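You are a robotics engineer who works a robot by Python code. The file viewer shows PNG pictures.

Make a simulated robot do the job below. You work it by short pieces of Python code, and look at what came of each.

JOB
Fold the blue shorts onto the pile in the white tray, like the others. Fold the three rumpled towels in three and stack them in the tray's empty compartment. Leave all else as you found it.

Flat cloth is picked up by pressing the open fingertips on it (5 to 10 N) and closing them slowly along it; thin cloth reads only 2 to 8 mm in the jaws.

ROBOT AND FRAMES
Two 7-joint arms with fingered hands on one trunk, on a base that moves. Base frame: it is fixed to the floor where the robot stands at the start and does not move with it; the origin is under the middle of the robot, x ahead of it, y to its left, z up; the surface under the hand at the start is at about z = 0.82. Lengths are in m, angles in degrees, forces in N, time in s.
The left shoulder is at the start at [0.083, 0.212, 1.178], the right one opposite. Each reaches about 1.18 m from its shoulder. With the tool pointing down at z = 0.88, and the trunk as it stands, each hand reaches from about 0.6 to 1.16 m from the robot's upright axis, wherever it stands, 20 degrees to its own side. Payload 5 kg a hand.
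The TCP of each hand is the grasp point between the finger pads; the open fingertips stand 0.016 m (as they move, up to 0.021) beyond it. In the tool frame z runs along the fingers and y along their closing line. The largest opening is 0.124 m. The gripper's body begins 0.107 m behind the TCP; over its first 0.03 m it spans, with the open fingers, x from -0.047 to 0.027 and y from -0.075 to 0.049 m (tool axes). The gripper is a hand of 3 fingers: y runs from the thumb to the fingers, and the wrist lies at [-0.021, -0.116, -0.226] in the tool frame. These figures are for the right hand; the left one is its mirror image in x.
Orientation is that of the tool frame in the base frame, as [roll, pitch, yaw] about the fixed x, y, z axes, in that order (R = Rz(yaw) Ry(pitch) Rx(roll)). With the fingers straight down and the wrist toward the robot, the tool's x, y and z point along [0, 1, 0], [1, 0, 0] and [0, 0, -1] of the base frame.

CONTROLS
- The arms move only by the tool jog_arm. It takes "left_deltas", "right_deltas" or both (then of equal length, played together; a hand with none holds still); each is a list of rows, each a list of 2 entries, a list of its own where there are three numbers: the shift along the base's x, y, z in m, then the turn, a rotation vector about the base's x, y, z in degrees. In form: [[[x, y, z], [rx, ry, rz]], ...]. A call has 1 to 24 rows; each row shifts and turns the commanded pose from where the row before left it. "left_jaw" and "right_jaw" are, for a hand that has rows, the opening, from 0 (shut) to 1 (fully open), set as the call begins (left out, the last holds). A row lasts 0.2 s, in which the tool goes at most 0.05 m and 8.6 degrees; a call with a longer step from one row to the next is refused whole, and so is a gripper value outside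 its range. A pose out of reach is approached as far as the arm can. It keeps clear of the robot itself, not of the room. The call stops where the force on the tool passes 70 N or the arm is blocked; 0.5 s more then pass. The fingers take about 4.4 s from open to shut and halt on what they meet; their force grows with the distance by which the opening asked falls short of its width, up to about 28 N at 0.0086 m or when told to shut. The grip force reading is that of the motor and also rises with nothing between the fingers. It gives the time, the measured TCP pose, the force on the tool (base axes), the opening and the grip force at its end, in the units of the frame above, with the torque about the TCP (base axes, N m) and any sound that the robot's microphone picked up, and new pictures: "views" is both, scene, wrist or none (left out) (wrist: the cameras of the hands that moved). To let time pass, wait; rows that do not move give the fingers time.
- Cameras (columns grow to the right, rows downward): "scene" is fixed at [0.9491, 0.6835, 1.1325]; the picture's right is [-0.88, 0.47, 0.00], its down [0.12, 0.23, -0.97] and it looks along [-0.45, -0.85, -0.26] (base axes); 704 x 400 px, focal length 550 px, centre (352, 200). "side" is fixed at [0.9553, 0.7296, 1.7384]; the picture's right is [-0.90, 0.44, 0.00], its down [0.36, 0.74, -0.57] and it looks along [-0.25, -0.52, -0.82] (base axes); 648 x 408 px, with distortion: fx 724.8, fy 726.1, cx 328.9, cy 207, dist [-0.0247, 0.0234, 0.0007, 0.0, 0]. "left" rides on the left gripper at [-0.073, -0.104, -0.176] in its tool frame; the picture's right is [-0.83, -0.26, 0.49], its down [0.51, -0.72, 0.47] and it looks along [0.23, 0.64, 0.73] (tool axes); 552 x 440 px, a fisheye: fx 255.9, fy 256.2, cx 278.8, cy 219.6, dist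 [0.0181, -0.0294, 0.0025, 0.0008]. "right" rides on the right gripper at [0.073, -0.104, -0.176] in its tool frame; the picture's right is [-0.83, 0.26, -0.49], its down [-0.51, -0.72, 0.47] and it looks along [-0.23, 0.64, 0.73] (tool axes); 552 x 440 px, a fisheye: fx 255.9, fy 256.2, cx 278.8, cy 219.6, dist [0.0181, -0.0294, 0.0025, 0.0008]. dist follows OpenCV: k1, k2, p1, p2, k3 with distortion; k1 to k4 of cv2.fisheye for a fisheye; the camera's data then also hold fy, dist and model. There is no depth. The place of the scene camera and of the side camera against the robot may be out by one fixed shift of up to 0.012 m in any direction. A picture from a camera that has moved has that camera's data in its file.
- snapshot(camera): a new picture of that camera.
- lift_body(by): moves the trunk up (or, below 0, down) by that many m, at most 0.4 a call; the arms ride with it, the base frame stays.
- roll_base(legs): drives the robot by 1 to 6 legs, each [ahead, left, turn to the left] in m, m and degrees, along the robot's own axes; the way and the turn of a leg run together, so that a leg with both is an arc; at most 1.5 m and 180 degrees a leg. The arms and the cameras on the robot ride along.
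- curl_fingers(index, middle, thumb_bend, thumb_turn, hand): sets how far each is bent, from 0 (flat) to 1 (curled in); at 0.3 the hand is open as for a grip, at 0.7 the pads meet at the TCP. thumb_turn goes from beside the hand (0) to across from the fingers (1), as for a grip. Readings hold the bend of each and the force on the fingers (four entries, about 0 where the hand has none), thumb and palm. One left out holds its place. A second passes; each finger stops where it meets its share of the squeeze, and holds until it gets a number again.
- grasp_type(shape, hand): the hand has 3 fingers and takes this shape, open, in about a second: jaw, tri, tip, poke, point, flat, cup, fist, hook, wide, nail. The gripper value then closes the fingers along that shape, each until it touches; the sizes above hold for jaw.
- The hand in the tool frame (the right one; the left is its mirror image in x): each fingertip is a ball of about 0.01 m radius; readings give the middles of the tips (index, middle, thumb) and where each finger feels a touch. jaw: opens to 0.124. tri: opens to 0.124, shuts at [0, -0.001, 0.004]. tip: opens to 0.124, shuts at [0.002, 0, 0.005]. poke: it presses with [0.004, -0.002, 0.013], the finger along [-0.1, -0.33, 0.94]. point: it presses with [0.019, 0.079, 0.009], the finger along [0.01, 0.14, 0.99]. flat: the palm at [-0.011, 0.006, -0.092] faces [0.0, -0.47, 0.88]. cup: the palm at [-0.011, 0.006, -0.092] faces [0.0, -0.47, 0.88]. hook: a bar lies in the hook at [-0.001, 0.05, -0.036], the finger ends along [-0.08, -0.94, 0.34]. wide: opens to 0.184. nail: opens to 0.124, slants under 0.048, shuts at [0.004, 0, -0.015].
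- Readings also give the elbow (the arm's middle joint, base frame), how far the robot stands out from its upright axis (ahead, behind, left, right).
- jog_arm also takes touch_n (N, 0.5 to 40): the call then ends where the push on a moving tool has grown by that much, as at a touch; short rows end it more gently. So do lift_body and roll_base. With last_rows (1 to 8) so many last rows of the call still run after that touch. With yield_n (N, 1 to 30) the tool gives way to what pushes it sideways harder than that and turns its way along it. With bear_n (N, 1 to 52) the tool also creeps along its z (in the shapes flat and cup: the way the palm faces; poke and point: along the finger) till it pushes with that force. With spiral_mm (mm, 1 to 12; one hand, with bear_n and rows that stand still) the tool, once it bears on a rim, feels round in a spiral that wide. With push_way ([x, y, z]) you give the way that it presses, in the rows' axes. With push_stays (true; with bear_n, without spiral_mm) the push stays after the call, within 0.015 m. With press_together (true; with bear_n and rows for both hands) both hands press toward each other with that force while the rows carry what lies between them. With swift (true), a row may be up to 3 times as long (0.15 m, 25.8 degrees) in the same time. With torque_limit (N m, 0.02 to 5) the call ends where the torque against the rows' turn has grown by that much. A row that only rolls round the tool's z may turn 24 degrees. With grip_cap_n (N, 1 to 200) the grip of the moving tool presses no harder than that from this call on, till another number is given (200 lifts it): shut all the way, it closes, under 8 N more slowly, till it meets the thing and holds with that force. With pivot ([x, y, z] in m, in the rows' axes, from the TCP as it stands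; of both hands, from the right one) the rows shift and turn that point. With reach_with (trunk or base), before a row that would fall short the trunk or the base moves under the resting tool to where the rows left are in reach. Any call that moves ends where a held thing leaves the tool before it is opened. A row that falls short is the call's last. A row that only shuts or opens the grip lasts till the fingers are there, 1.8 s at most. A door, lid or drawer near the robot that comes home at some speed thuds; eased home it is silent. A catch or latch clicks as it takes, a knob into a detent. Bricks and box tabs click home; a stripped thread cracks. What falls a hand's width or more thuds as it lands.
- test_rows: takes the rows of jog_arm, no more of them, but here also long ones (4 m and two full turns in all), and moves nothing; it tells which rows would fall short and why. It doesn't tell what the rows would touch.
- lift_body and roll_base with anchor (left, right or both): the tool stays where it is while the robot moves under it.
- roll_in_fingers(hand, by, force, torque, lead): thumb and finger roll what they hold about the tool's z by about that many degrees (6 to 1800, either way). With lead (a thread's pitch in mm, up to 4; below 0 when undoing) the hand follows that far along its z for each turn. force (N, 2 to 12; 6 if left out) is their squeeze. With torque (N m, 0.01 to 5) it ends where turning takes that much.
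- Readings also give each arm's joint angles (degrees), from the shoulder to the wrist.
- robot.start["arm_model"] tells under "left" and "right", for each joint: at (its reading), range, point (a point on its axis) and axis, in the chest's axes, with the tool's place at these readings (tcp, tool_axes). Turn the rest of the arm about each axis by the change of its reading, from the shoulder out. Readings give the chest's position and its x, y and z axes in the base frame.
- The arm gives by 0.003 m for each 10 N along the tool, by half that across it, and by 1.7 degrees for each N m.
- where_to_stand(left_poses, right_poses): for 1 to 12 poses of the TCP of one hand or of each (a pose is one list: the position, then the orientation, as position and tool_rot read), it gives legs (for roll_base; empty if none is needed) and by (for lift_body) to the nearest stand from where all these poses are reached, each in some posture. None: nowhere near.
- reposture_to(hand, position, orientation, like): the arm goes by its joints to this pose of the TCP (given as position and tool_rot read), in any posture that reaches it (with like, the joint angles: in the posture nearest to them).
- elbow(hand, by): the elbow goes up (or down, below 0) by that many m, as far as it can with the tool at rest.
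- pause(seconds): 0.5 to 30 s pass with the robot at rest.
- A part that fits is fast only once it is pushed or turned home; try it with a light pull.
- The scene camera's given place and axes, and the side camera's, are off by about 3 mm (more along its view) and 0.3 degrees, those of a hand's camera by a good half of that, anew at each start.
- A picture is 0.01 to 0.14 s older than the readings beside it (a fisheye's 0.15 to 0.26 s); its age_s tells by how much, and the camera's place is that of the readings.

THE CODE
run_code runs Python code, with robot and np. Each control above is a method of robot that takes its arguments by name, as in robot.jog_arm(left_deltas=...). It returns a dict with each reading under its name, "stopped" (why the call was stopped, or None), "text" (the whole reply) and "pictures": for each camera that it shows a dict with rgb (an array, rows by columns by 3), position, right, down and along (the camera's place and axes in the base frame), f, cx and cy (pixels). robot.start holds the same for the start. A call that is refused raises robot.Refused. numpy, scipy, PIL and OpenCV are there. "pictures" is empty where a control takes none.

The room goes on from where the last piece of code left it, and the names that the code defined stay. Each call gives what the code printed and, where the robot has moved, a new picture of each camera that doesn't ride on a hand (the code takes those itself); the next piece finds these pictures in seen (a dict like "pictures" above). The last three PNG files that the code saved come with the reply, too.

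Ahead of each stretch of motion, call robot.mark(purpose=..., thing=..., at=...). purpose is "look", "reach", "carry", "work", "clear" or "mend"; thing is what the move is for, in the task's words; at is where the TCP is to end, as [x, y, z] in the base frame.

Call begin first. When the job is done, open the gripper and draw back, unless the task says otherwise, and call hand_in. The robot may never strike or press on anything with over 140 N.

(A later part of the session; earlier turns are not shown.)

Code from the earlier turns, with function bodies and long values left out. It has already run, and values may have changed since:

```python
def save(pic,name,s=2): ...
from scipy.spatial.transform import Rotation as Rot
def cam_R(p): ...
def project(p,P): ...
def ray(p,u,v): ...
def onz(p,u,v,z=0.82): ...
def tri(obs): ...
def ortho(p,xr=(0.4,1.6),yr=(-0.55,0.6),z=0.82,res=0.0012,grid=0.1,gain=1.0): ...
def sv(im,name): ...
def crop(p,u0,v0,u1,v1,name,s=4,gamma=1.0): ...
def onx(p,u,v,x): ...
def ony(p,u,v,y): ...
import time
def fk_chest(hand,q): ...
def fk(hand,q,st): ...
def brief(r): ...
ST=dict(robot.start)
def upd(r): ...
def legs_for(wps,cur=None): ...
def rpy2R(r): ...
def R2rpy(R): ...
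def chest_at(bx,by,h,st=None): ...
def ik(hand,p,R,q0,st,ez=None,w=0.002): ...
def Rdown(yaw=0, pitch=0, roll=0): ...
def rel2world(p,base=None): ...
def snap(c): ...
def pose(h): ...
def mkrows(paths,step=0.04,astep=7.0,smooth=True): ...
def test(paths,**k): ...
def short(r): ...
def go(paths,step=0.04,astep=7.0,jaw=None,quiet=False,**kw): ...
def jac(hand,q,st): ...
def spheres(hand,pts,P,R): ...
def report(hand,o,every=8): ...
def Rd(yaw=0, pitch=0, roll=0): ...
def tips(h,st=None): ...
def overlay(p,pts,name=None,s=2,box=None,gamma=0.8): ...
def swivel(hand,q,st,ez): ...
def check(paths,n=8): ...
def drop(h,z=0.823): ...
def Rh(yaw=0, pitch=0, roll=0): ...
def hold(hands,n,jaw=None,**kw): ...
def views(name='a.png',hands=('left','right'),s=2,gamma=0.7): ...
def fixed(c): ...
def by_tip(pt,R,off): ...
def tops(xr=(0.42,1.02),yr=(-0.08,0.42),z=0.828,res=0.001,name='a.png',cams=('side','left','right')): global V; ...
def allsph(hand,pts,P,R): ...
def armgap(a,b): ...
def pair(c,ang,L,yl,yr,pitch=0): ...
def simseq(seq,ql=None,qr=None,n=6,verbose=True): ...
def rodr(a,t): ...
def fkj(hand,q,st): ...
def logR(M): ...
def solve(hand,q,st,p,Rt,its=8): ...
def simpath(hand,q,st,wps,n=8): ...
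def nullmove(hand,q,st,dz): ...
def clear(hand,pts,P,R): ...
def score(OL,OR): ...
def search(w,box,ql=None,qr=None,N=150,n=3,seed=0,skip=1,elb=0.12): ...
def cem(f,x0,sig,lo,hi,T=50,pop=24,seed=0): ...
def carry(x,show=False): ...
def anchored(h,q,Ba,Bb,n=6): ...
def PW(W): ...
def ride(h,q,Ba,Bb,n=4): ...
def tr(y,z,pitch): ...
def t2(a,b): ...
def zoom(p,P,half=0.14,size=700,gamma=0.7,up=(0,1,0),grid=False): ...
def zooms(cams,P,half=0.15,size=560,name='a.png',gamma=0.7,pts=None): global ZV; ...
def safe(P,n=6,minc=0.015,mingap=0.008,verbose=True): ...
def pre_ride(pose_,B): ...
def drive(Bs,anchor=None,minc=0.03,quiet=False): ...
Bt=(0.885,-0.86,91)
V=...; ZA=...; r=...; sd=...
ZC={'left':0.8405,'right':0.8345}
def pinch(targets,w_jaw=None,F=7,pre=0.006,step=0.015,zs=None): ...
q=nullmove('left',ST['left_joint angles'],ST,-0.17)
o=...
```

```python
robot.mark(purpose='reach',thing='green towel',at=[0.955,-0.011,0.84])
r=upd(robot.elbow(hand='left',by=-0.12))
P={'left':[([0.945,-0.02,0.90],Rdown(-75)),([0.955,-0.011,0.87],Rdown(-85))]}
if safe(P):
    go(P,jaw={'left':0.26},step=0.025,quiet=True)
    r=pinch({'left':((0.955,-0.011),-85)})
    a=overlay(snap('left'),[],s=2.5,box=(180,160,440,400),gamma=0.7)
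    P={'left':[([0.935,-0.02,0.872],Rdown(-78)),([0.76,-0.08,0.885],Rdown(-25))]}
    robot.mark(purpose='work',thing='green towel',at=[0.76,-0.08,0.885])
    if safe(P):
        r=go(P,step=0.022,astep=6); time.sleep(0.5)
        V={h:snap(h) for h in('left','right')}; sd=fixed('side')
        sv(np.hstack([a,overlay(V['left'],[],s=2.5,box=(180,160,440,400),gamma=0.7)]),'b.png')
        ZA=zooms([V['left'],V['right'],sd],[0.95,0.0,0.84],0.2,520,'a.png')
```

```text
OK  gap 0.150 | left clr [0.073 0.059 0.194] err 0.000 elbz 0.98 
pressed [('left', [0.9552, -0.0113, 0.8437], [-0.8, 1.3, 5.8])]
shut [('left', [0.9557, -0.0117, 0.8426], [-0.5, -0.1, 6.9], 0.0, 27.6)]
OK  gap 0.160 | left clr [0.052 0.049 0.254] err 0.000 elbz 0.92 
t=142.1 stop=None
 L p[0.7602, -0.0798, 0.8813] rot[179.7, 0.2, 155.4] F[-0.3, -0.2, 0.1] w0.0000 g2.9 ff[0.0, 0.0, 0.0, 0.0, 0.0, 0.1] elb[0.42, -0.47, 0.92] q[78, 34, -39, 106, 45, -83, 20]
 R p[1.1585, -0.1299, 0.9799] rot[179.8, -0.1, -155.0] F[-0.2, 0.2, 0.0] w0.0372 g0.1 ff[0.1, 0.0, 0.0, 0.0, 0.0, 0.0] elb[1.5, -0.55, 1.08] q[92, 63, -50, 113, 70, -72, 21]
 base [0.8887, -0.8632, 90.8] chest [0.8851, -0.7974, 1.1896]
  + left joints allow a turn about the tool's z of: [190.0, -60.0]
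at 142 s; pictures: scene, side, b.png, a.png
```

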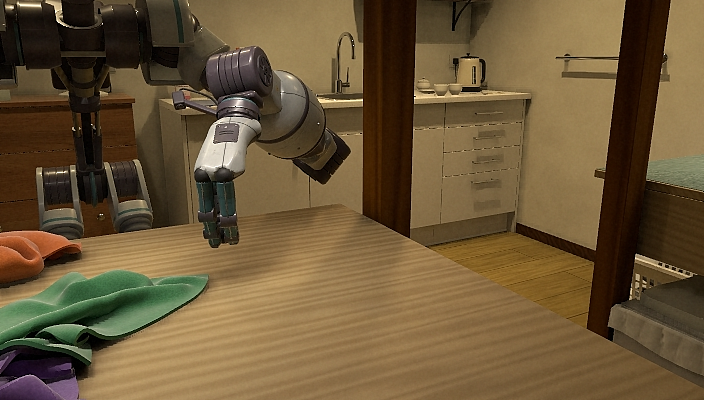

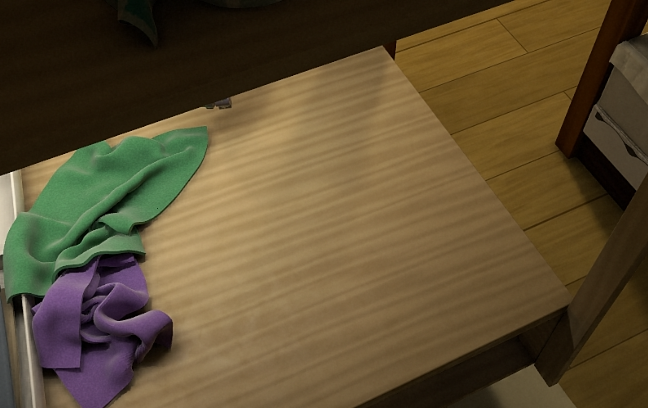

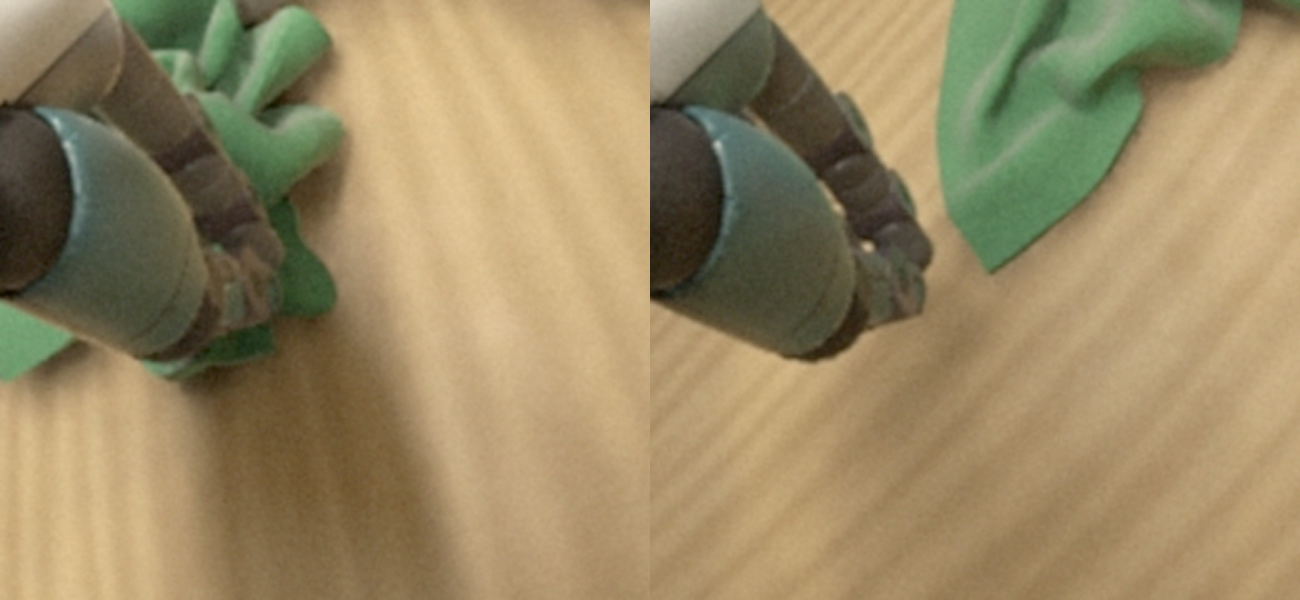

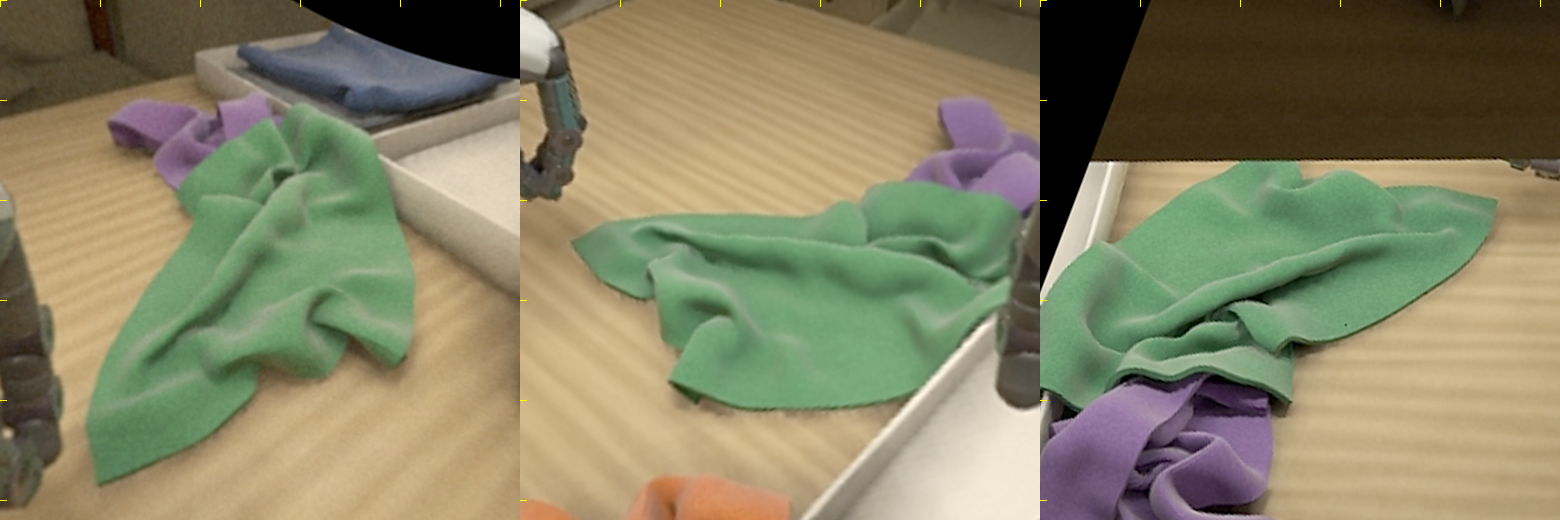

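```python
print('G3',tri([(ZA[0],98,485),(ZA[1],571-520,242),(ZA[2],1498-1040,198)]))
print('G4',tri([(ZA[0],405,362),(ZA[1],670-520,381)]),tri([(ZA[0],392,369),(ZA[1],697-520,402)]))
sv(np.hstack([ortho(V['left'],xr=(0.78,1.12),yr=(-0.17,0.17),z=0.825,res=0.0006,gain=1.5,grid=0.05),ortho(V['right'],xr=(0.78,1.12),yr=(-0.17,0.17),z=0.825,res=0.0006,gain=1.3,grid=0.05)]),'a.png')
ZB=zooms([V['left'],V['right']],[0.98,-0.1,0.83],0.06,520,'b.png')
```

```text
G3 (array([ 0.7868, -0.0742,  0.8252]), array([0.0036, 0.0015, 0.0027]))
G4 (array([ 0.9576, -0.1291,  0.8382]), array([0.0004, 0.0004])) (array([ 0.968 , -0.1184,  0.8104]), array([0.0004, 0.0004]))
at 142 s; pictures: a.png, b.png
```

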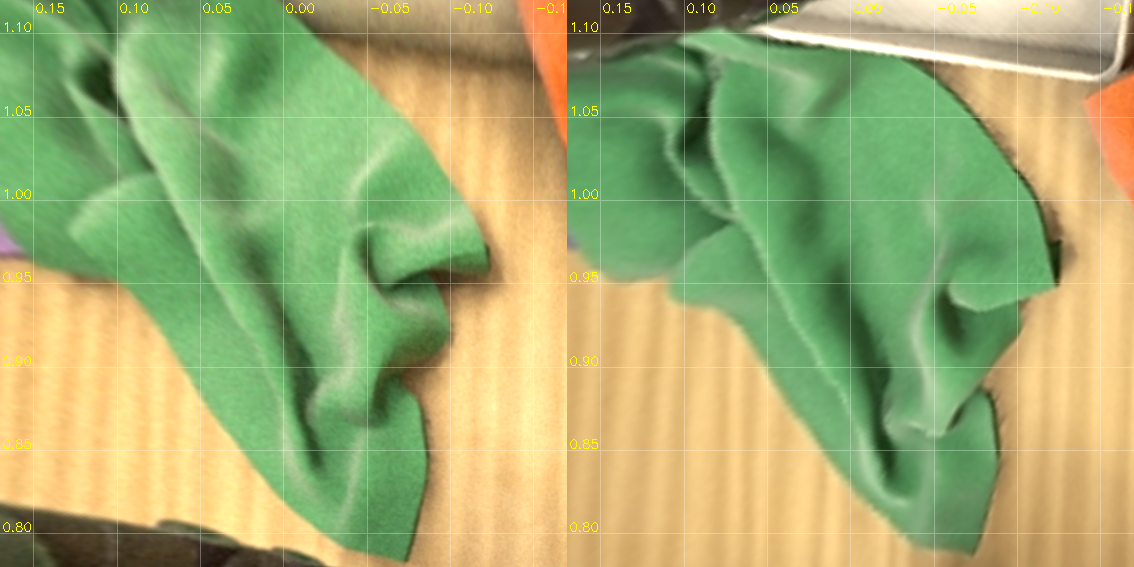

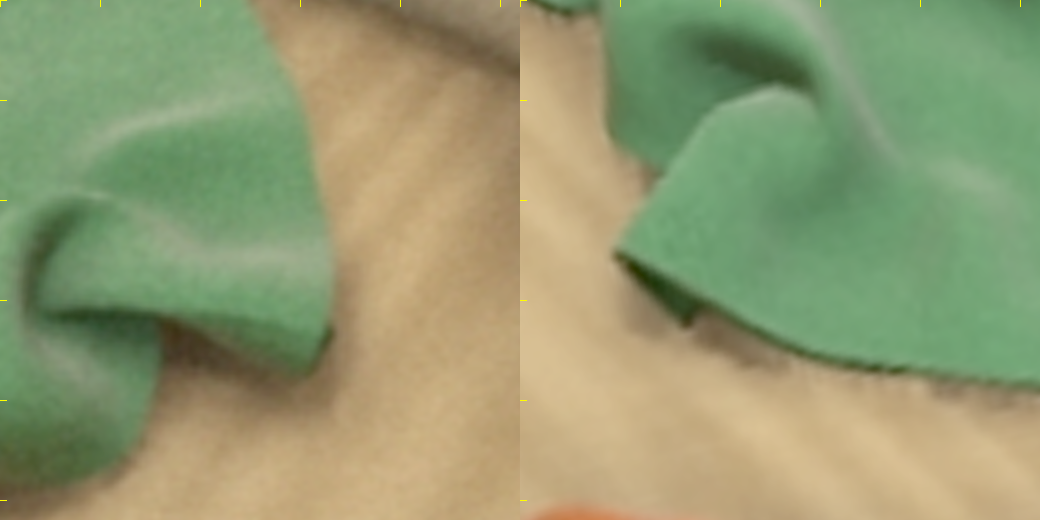

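```python
robot.mark(purpose='mend',thing='green towel',at=[0.822,-0.057,0.84])
P={'left':[([0.80,-0.065,0.895],Rdown(-50)),([0.822,-0.057,0.872],Rdown(-62))],'right':[([1.02,-0.09,0.93],Rdown(-5)),([0.982,-0.084,0.88],Rdown(-12))]}
if safe(P):
    go(P,jaw={'left':0.34,'right':0.34},step=0.025,quiet=True)
    r=pinch({'left':((0.822,-0.057),-62),'right':((0.982,-0.084),-12)},F=8)
    V=views()
```

```text
OK  gap 0.055 | left clr [0.04  0.054 0.241] err 0.000 elbz 0.94 | right clr [0.135 0.088 0.211] err 0.000 elbz 1.00 
pressed [('left', [0.8224, -0.0573, 0.842], [-0.1, 1.7, 9.4]), ('right', [0.9816, -0.0841, 0.8367], [-0.1, 0.4, 6.9])]
shut [('left', [0.8221, -0.0579, 0.8405], [0.4, -1.8, 8.2], 0.0, 28.4), ('right', [0.9818, -0.0837, 0.8362], [0.2, 0.4, 8.2], 0.0, 28.1)]
at 151 s; pictures: scene, side, a.png
```

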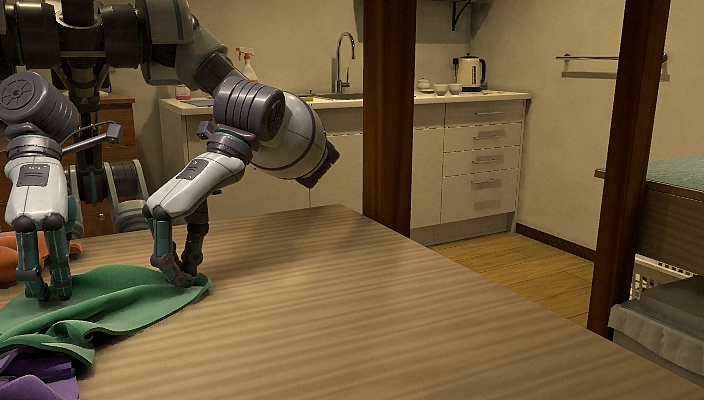

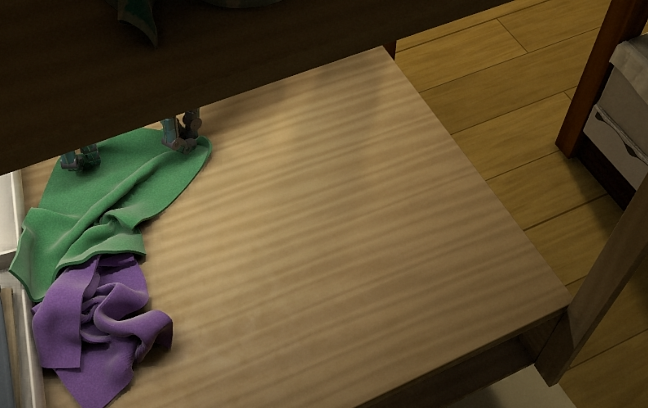

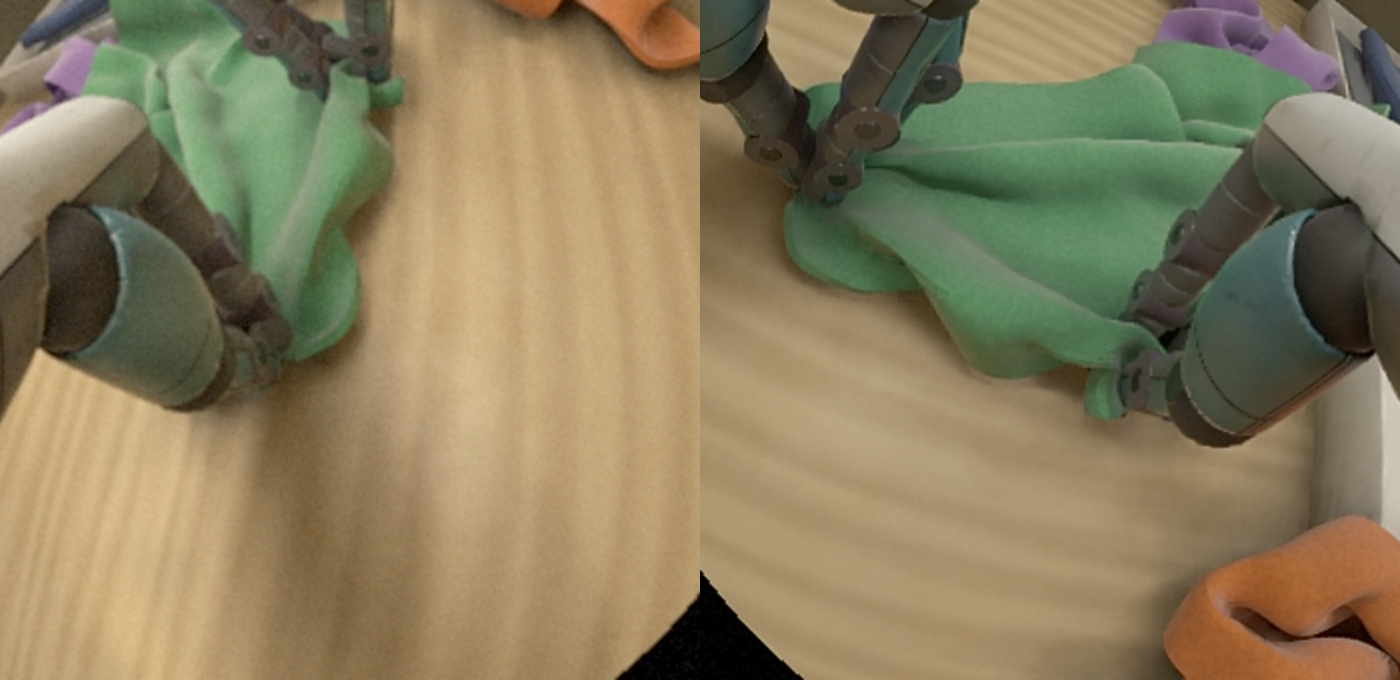

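```python
W=[pair([0.895,-0.075,0.90],-8,0.17,-50,0,0),pair([0.86,-0.06,1.05],0,0.185,-40,25,20),pair([0.83,-0.02,1.25],0,0.195,-35,35,45)]
robot.mark(purpose='carry',thing='green towel',at=W[-1][0][0].round(3).tolist())
def both(s=1.3,name='a.png',gamma=0.6):
    global V; V={h:snap(h) for h in('left','right')}
    sv(np.hstack([overlay(V[h],[],s=s,gamma=gamma) for h in V]),name)
if safe(PW(W)):
    r=go(PW(W),step=[0.015,0.022,0.025],astep=5); time.sleep(1); both()
```

```text
OK  gap 0.059 | left clr [0.026 0.049 0.081] err 0.000 elbz 1.03 | right clr [0.131 0.061 0.081] err 0.000 elbz 1.13 
t=155.8 stop=None
 L p[0.7324, -0.0198, 1.2463] rot[141.1, -23.8, 153.5] F[0.6, 1.7, -0.7] w0.0000 g2.5 ff[0.0, 0.0, 0.0, 0.0, 0.0, 0.0] elb[0.41, -0.42, 1.02] q[94, 35, -29, 112, 40, -70, 2]
 R p[0.9274, -0.0198, 1.246] rot[140.9, 24.1, -153.8] F[0.2, 0.5, -0.3] w0.0000 g27.9 ff[0.0, 0.0, 0.1, 0.1, 0.0, 0.0] elb[1.37, -0.38, 1.13] q[112, 39, -56, 112, 35, -66, 25]
 base [0.8887, -0.8632, 90.8] chest [0.8853, -0.7973, 1.1896]
  + left joints allow a turn about the tool's z of: [200.0, -130.0]
  + right joints allow a turn about the tool's z of: [80.0, -210.0]
at 158 s; pictures: scene, side, a.png
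```

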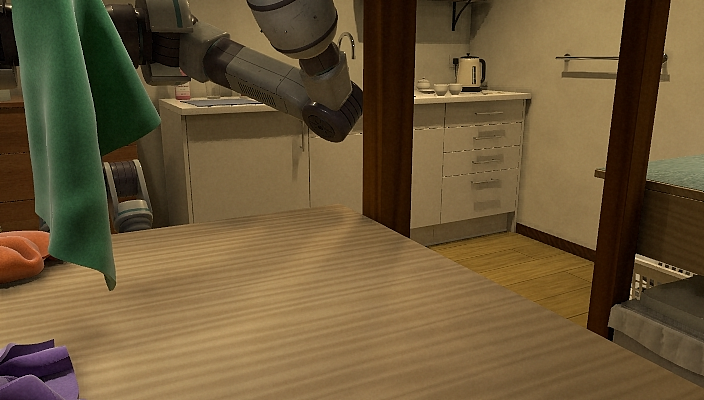

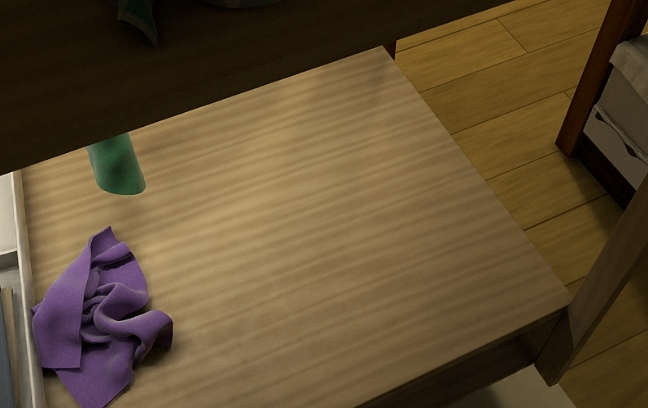

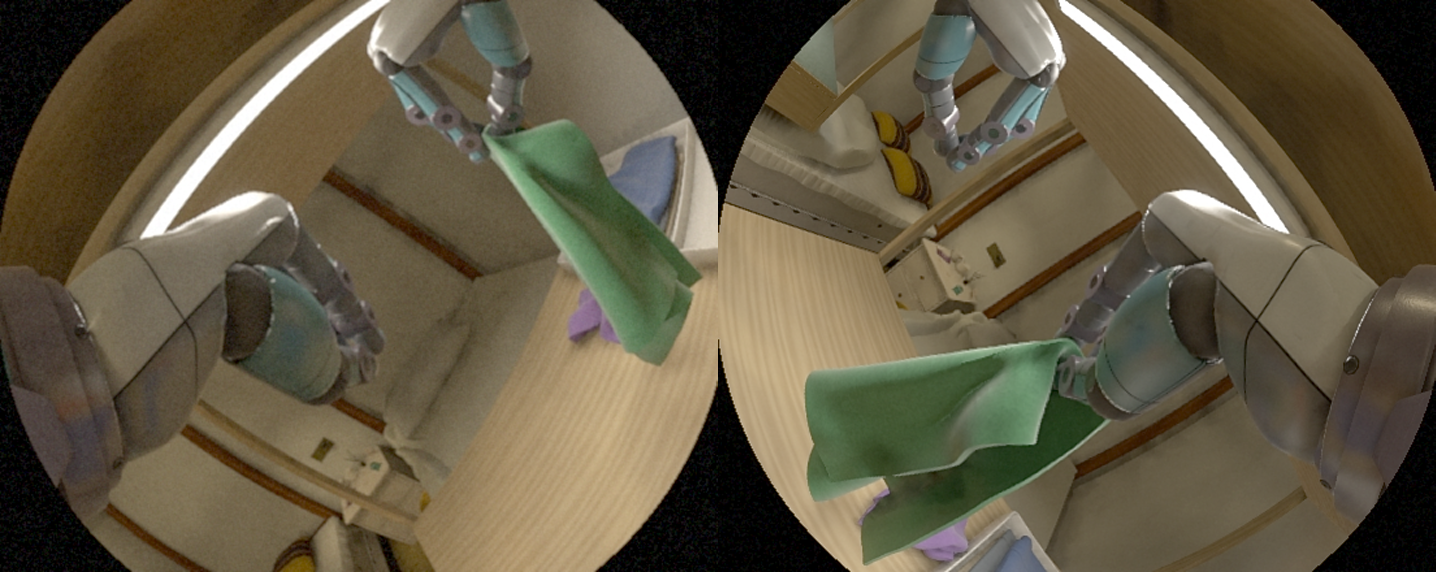

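```python
sc=fixed('scene'); sd=fixed('side')
ZA=zooms([sc,V['left'],V['right']],[0.92,-0.02,1.08],0.24,520,'a.png',gamma=0.6)
```

```text
at 162 s; pictures: a.png
```

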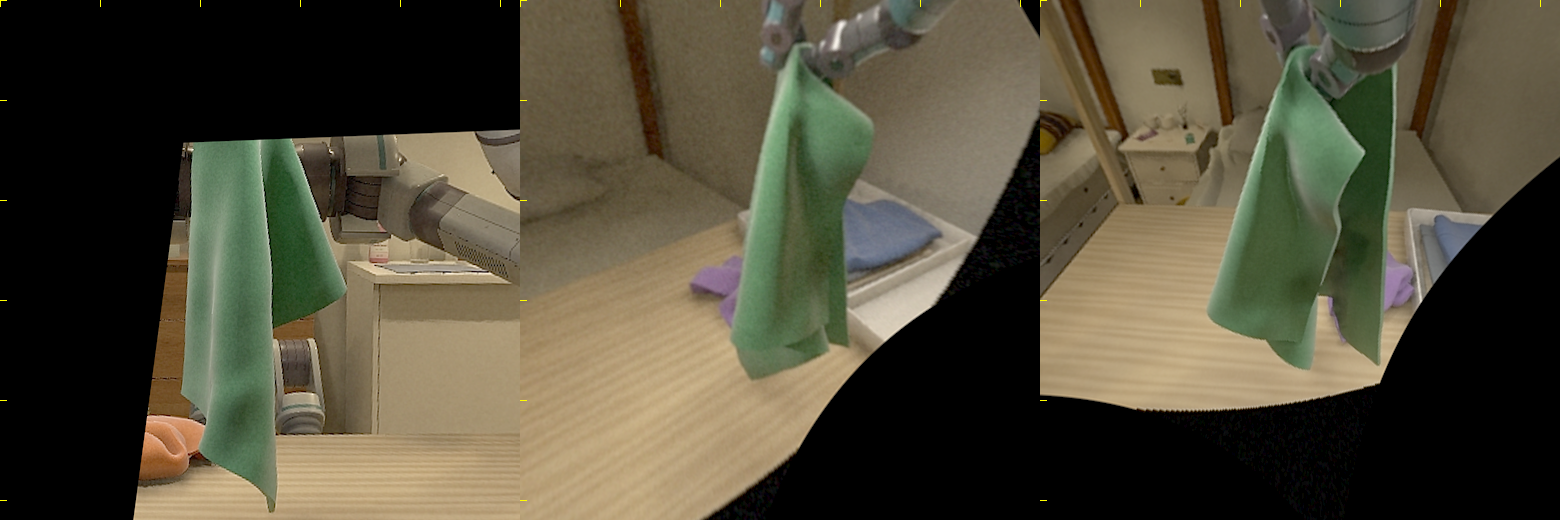

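```python
H=np.array(ST['right_position'])
for n,o in [('A',[(0,346,290),(2,1208-1040,315),(1,735-520,342)]),('low',[(0,272,512),(2,1310-1040,368),(1,752-520,378)]),('B',[(0,182,393),(2,1379-1040,364),(1,847-520,345)]),('flap',[(2,1363-1040,153),(1,873-520,128)]),('C',[(0,200,455),(1,828-520,352)]),('D',[(0,272,329),(2,1292-1040,340)]),('E',[(2,1292-1040,340),(1,783-520,346)])]:
    X,e=tri([(ZA[i],u,v) for i,u,v in o]); print(n,X,e,'dist',np.linalg.norm(X-H).round(3))
crop(V['right'],40,230,330,440,'a.png',4,0.6)
crop(V['left'],350,70,552,300,'b.png',4,0.6)
```

```text
A [ 0.8383 -0.0568  1.0495] [0.0043 0.0048 0.0069] dist 0.219
low [0.92   0.0147 0.8547] [0.0093 0.0234 0.0188] dist 0.393
B [ 0.9996 -0.0532  0.9466] [0.0051 0.0117 0.0082] dist 0.31
flap [ 0.9544 -0.0768  1.2073] [0.0019 0.0019] dist 0.074
C [ 0.9853 -0.0274  0.9003] [0.0104 0.0104] dist 0.351
D [ 0.9101 -0.0594  1.0089] [0.0035 0.0035] dist 0.241
E [ 0.9118 -0.0371  0.9801] [0.0036 0.0036] dist 0.267
at 162 s; pictures: a.png, b.png
```

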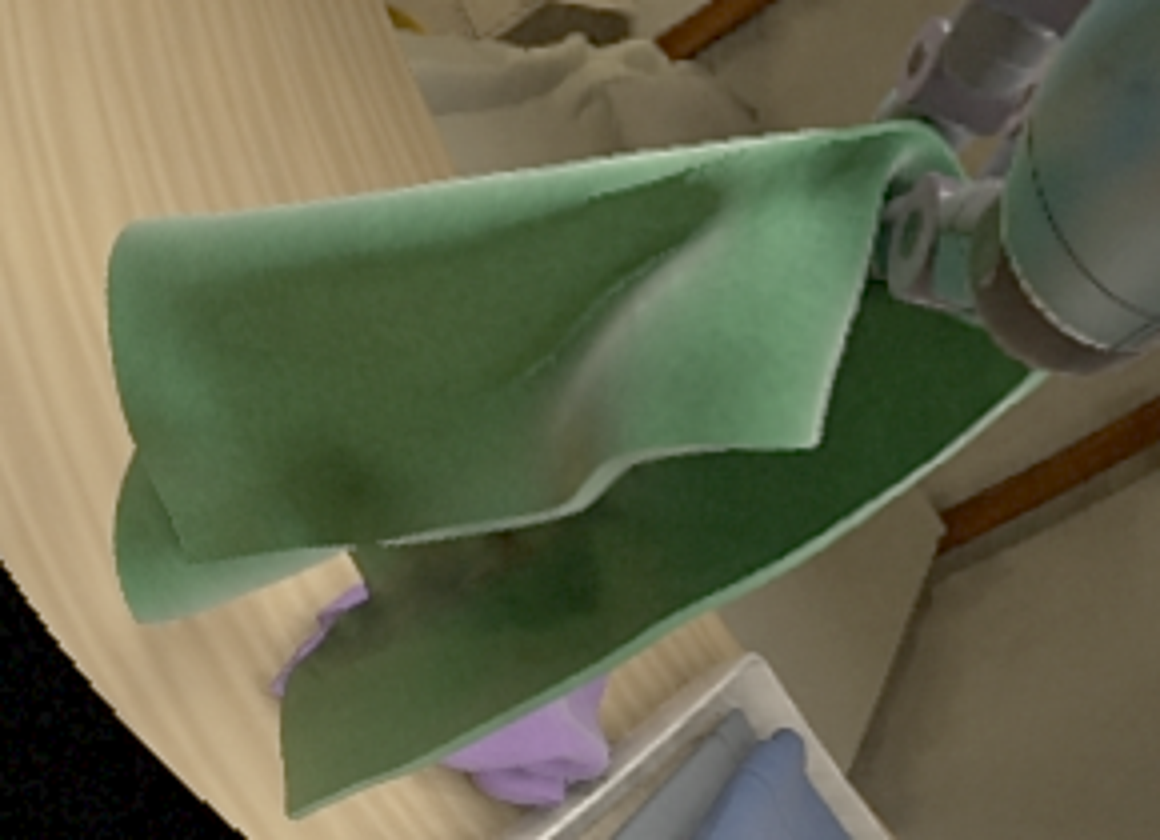

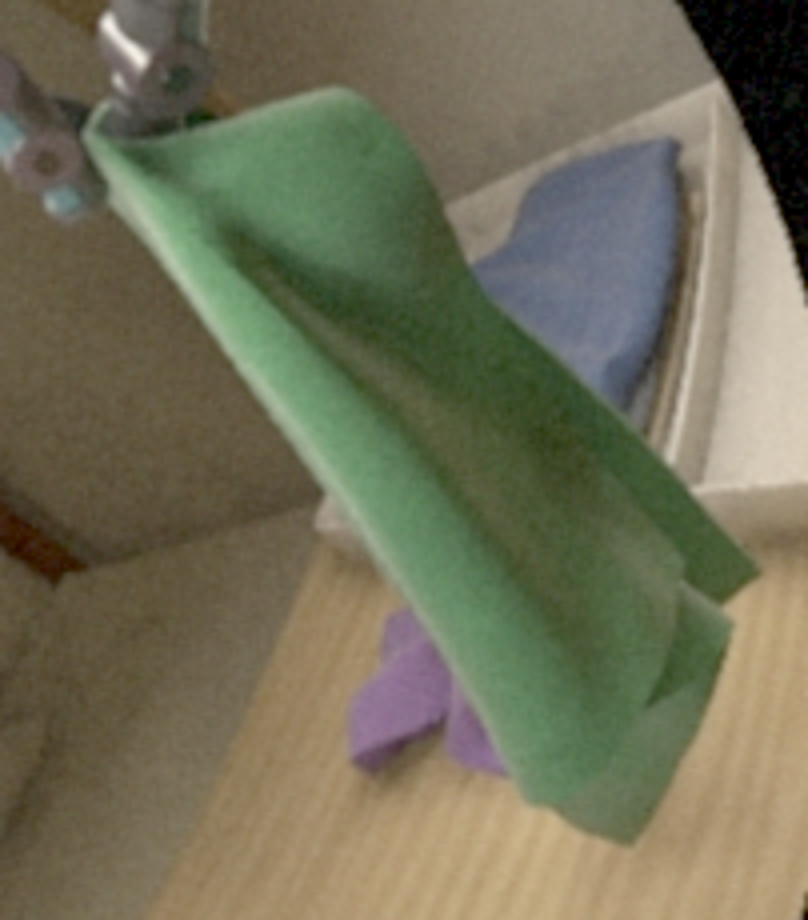

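```python
def Rz(a): return Rot.from_euler('z',a,degrees=True).as_matrix()
def Rx(a): return Rot.from_euler('x',a,degrees=True).as_matrix()
Rr=lambda turn,p: Rz(turn)@Rx(p)@Rdown(35)
park=([0.62,-0.27,1.12],Rdown(-5,25))
P={'left':[([0.66,-0.18,1.2],Rdown(-15,35)),park,(None,None),(None,None),(None,None)],
   'right':[([0.91,0.08,1.25],Rr(25,45)),([0.885,0.20,1.225],Rr(48,45)),([0.825,0.10,1.135],Rr(48,42)),([0.74,-0.04,0.97],Rr(48,32)),([0.685,-0.125,0.875],Rr(48,15))]}
safe(P)
```

```text
BAD gap 0.115 | left clr [0.027 0.127 0.104] err 0.010 elbz 0.96 | right clr [0.131 0.083 0.007] err 0.000 elbz 1.03 ['left hand would fall short: row 1, 2 (row 1: joint 4 at its end (1 is at the shoulder); short by 0.018 m and 2.0 degrees; the last pose is in reach with the trunk moved by -0.1 m; with reach_with the robot looks for a place from which the rows are in reach)']
left maxerr 0.010 min clear post/table/shelf [0.027 0.127 0.104]
    [ 0.66 -0.18  1.2 ] [ 78.  45. -11. 134.  45. -85.  31.] elb [ 0.34 -0.51  0.97] [0.03 0.13 0.1 ]
    [ 0.62 -0.26  1.12] [ 68.  51.  -6. 144.  47. -96.  41.] elb [ 0.3  -0.58  0.96] [0.09 0.16 0.24]
    [ 0.62 -0.26  1.12] [ 68.  52.  -6. 144.  47. -96.  41.] elb [ 0.3  -0.58  0.96] [0.14 0.21 0.31]
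    [ 0.62 -0.26  1.12] [ 68.  52.  -6. 144.  47. -96.  41.] elb [ 0.3  -0.58  0.96] [0.14 0.21 0.31]
    [ 0.62 -0.26  1.12] [ 68.  52.  -6. 144.  47. -96.  41.] elb [ 0.3  -0.58  0.96] [0.14 0.21 0.31]
right maxerr 0.000 min clear post/table/shelf [0.131 0.083 0.007]
    [0.91 0.08 1.25] [114.  36. -58.  87.  78. -40. -21.] elb [ 1.35 -0.37  1.15] [0.13 0.2  0.01]
    [0.88 0.2  1.22] [120.  12. -46.  31. 114. -65. -85.] elb [ 1.16 -0.3   1.2 ] [0.15 0.19 0.01]
    [0.83 0.1  1.14] [107.  23. -52.  68. 107. -50. -64.] elb [ 1.25 -0.33  1.09] [0.22 0.14 0.04]
    [ 0.74 -0.04  0.97] [100.  28. -66.  91.  88. -39. -39.] elb [ 1.29 -0.36  1.03] [0.2  0.1  0.13]
    [ 0.68 -0.13  0.88] [101.  23. -76.  94.  78. -47. -19.] elb [ 1.24 -0.35  1.03] [0.2  0.08 0.25]
[0.115 0.309 0.335 0.191 0.157]
at 162 s; pictures: scene, side
```

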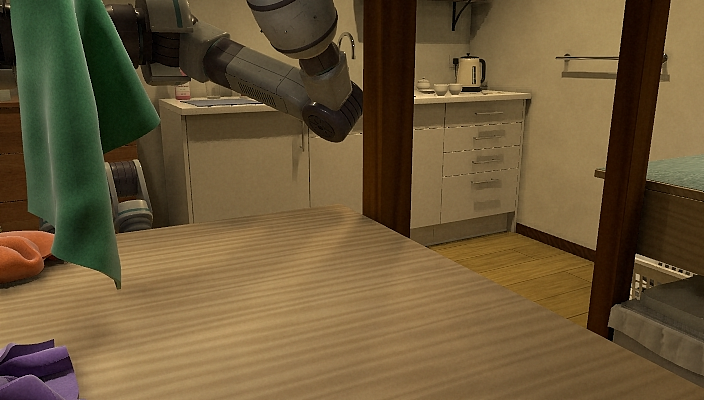

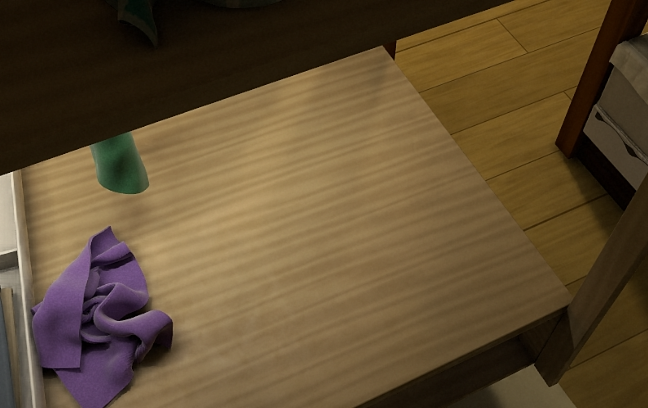

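```python
park=([0.60,-0.22,1.08],Rdown(0,12))
P={'left':[([0.65,-0.15,1.16],Rdown(-10,28)),park,(None,None),(None,None),(None,None)],
   'right':[([0.905,0.07,1.235],Rr(22,50)),([0.88,0.19,1.215],Rr(46,54)),([0.825,0.10,1.135],Rr(48,46)),([0.745,-0.04,0.97],Rr(48,32)),([0.69,-0.125,0.875],Rr(48,15))]}
robot.mark(purpose='carry',thing='green towel',at=[0.69,-0.125,0.875])
if safe(P):
    r=go(P,step=[0.03,0.03,0.025,0.025,0.02],astep=6,jaw={'left':0.36}); time.sleep(0.6)
    tops(xr=(0.55,1.05),yr=(-0.25,0.3),z=0.825,res=0.0011)
```

```text
OK  gap 0.112 | left clr [0.027 0.124 0.102] err 0.000 elbz 0.96 | right clr [0.131 0.093 0.046] err 0.000 elbz 1.06 
t=169.8 stop=None
 L p[0.5993, -0.2195, 1.0796] rot[168.0, 0.1, 180.0] F[0.0, 0.1, 0.3] w0.0437 g0.1 ff[0.1, 0.1, 0.0, 0.1, 0.0, 0.0] elb[0.3, -0.56, 0.98] q[74, 52, -16, 134, 48, -101, 43]
 R p[0.6914, -0.1257, 0.8751] rot[167.3, 8.6, -97.9] F[0.2, 0.6, 0.1] w0.0000 g28.7 ff[0.0, 0.1, 0.0, 0.1, 0.1, 0.1] elb[1.25, -0.34, 1.04] q[103, 24, -79, 95, 80, -45, -19]
 base [0.8887, -0.8631, 90.8] chest [0.8851, -0.797, 1.1885]
  + left joints allow a turn about the tool's z of: [230.0, -100.0]
  + right joints allow a turn about the tool's z of: [130.0, -150.0]
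at 170 s; pictures: scene, side, a.png
```

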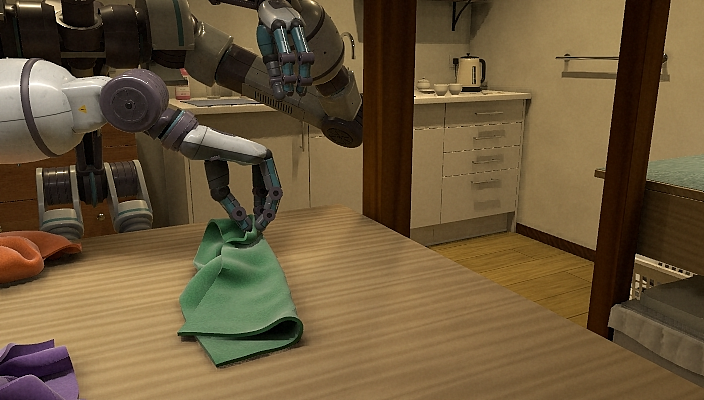

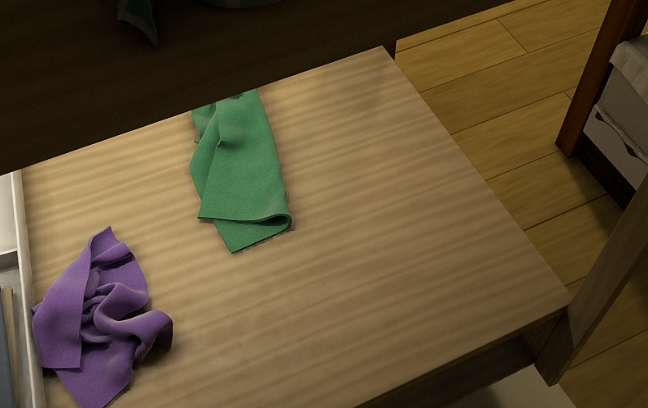

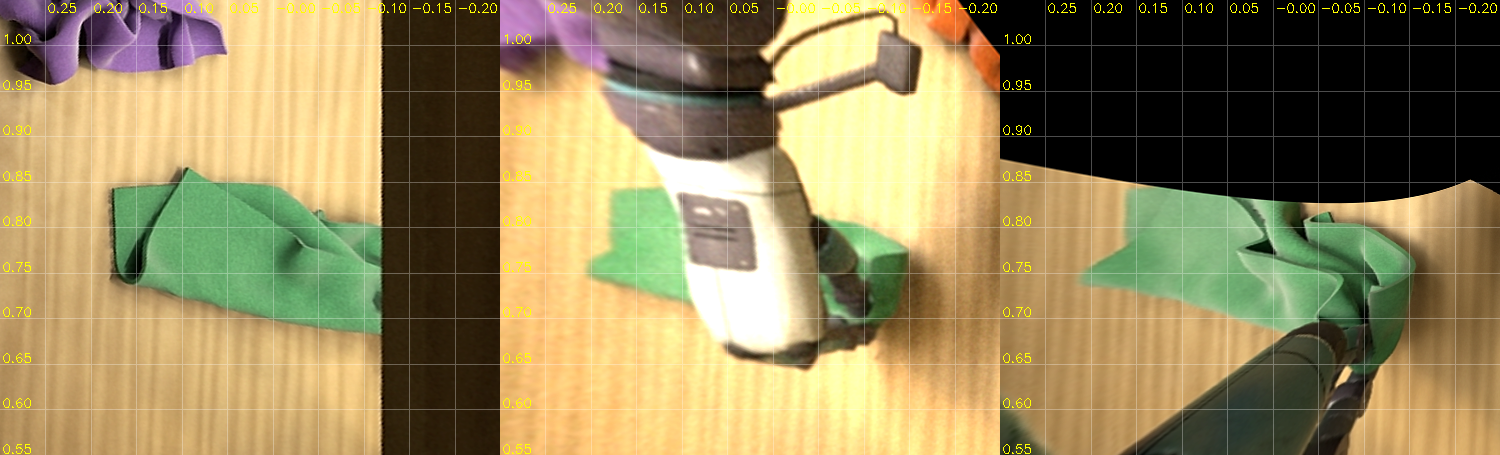

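```python
robot.mark(purpose='clear',thing='green towel',at=[0.70,-0.125,0.93])
r=hold(['right'],6,jaw=0.34)
P={'right':[([0.70,-0.125,0.93],Rr(48,10)),([0.87,0.10,0.97],Rdown(25,0))]}
robot.mark(purpose='reach',thing='green towel',at=[0.87,0.10,0.97])
if safe(P):
    r=go(P,step=[0.02,0.035]); time.sleep(0.5)
    tops(xr=(0.6,0.95),yr=(-0.2,0.22),z=0.828,res=0.0008)
    ZA=zooms([fixed('scene'),V['side'],V['right']],[0.8,0.1,0.83],0.11,520,'b.png')
```

```text
OK  gap 0.081 | right clr [0.211 0.098 0.159] err 0.000 elbz 1.15 
t=175.5 stop=None
 L p[0.5995, -0.2196, 1.0796] rot[168.0, 0.1, 180.0] F[0.2, 0.3, 0.3] w0.0437 g0.2 ff[0.0, 0.0, 0.1, 0.1, 0.1, 0.1] elb[0.3, -0.56, 0.98] q[74, 52, -16, 134, 48, -101, 43]
 R p[0.8696, 0.1001, 0.9684] rot[-179.9, 0.0, -154.8] F[0.0, -0.1, -0.1] w0.0429 g0.1 ff[0.0, 0.1, 0.1, 0.1, 0.1, 0.1] elb[1.24, -0.32, 1.15] q[117, 22, -80, 69, 68, -62, 25]
 base [0.8887, -0.8631, 90.8] chest [0.8852, -0.7972, 1.1892]
  + right joints allow a turn about the tool's z of: [110.0, -70.0]
at 176 s; pictures: scene, side, a.png, b.png
```

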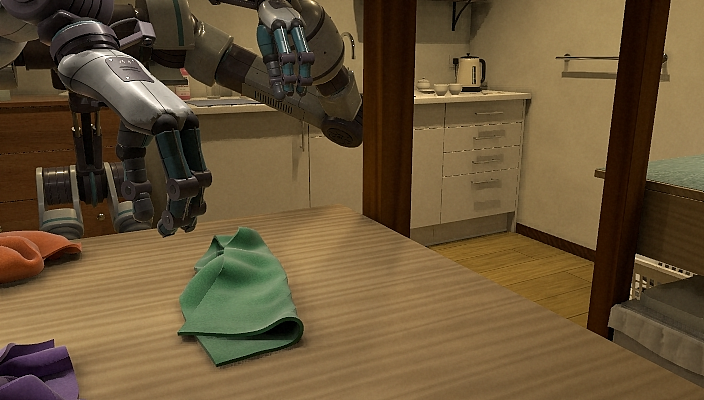

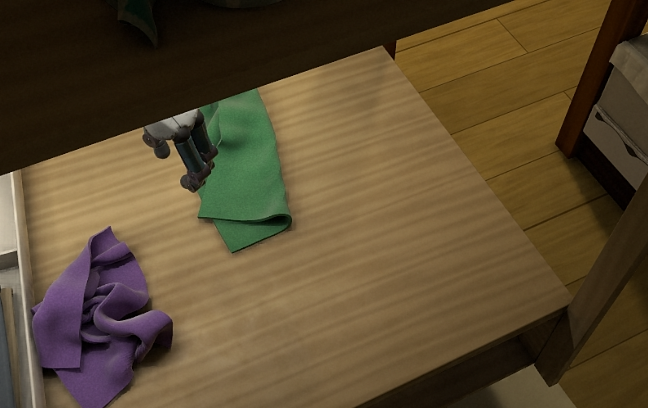

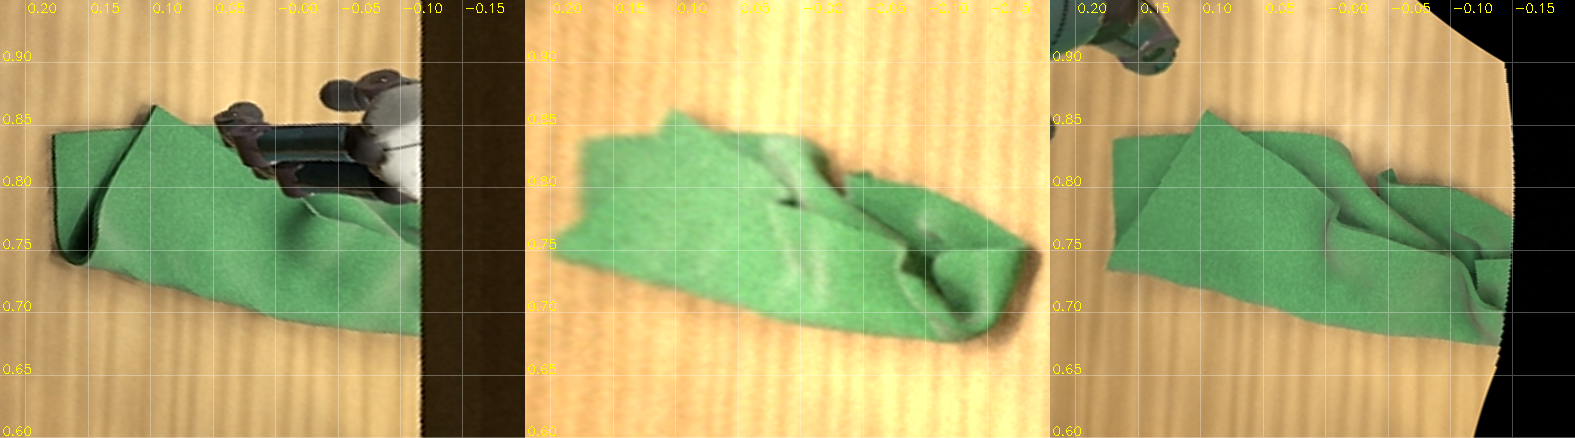

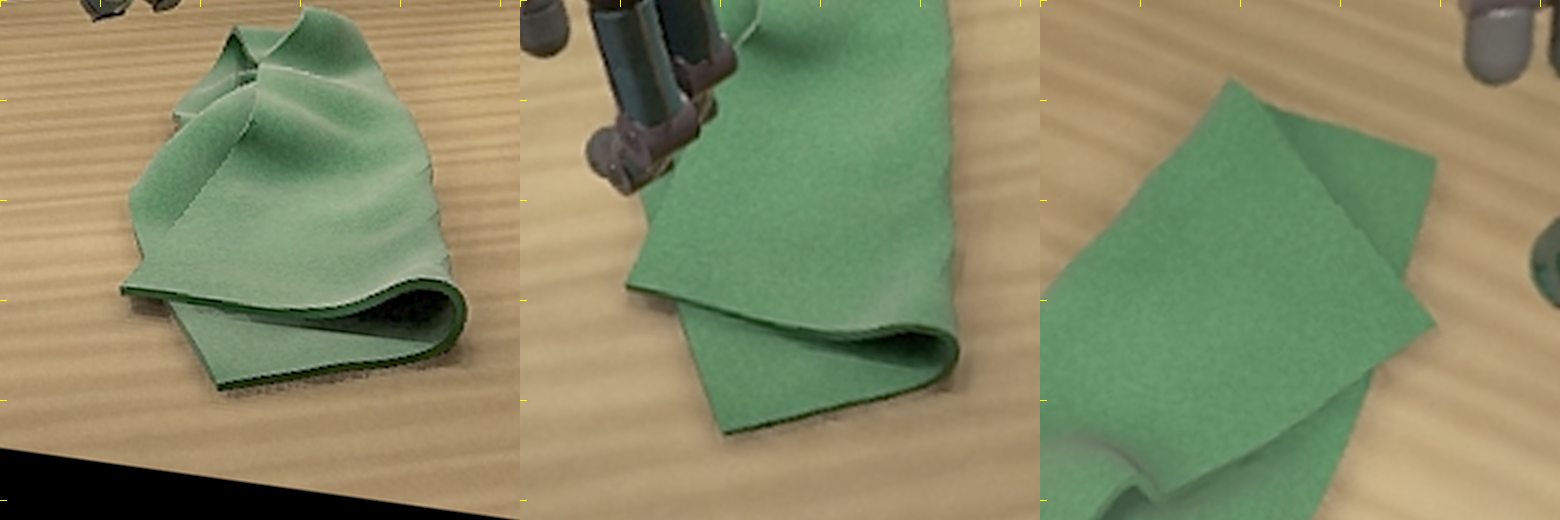

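```python
robot.mark(purpose='reach',thing='green towel',at=[0.816,0.144,0.835])
P={'right':[([0.816,0.144,0.87],Rdown(47))]}
if safe(P):
    go(P,step=0.025,quiet=True); time.sleep(0.4)
    p=snap('right'); a=overlay(p,drop('right',0.823),s=2.5,box=(130,170,390,400))
    sv(a,'a.png'); print(drop('right'))
    sv(ortho(p,xr=(0.72,0.9),yr=(0.05,0.23),z=0.824,res=0.0004,gain=1.2,grid=0.02),'b.png')
```

```text
OK  gap 0.248 | right clr [0.248 0.122 0.174] err 0.000 elbz 1.10 
[[0.7884 0.1591 0.823 ]
 [0.8045 0.1762 0.823 ]
 [0.8392 0.1223 0.823 ]]
at 177 s; pictures: scene, side, a.png, b.png
```

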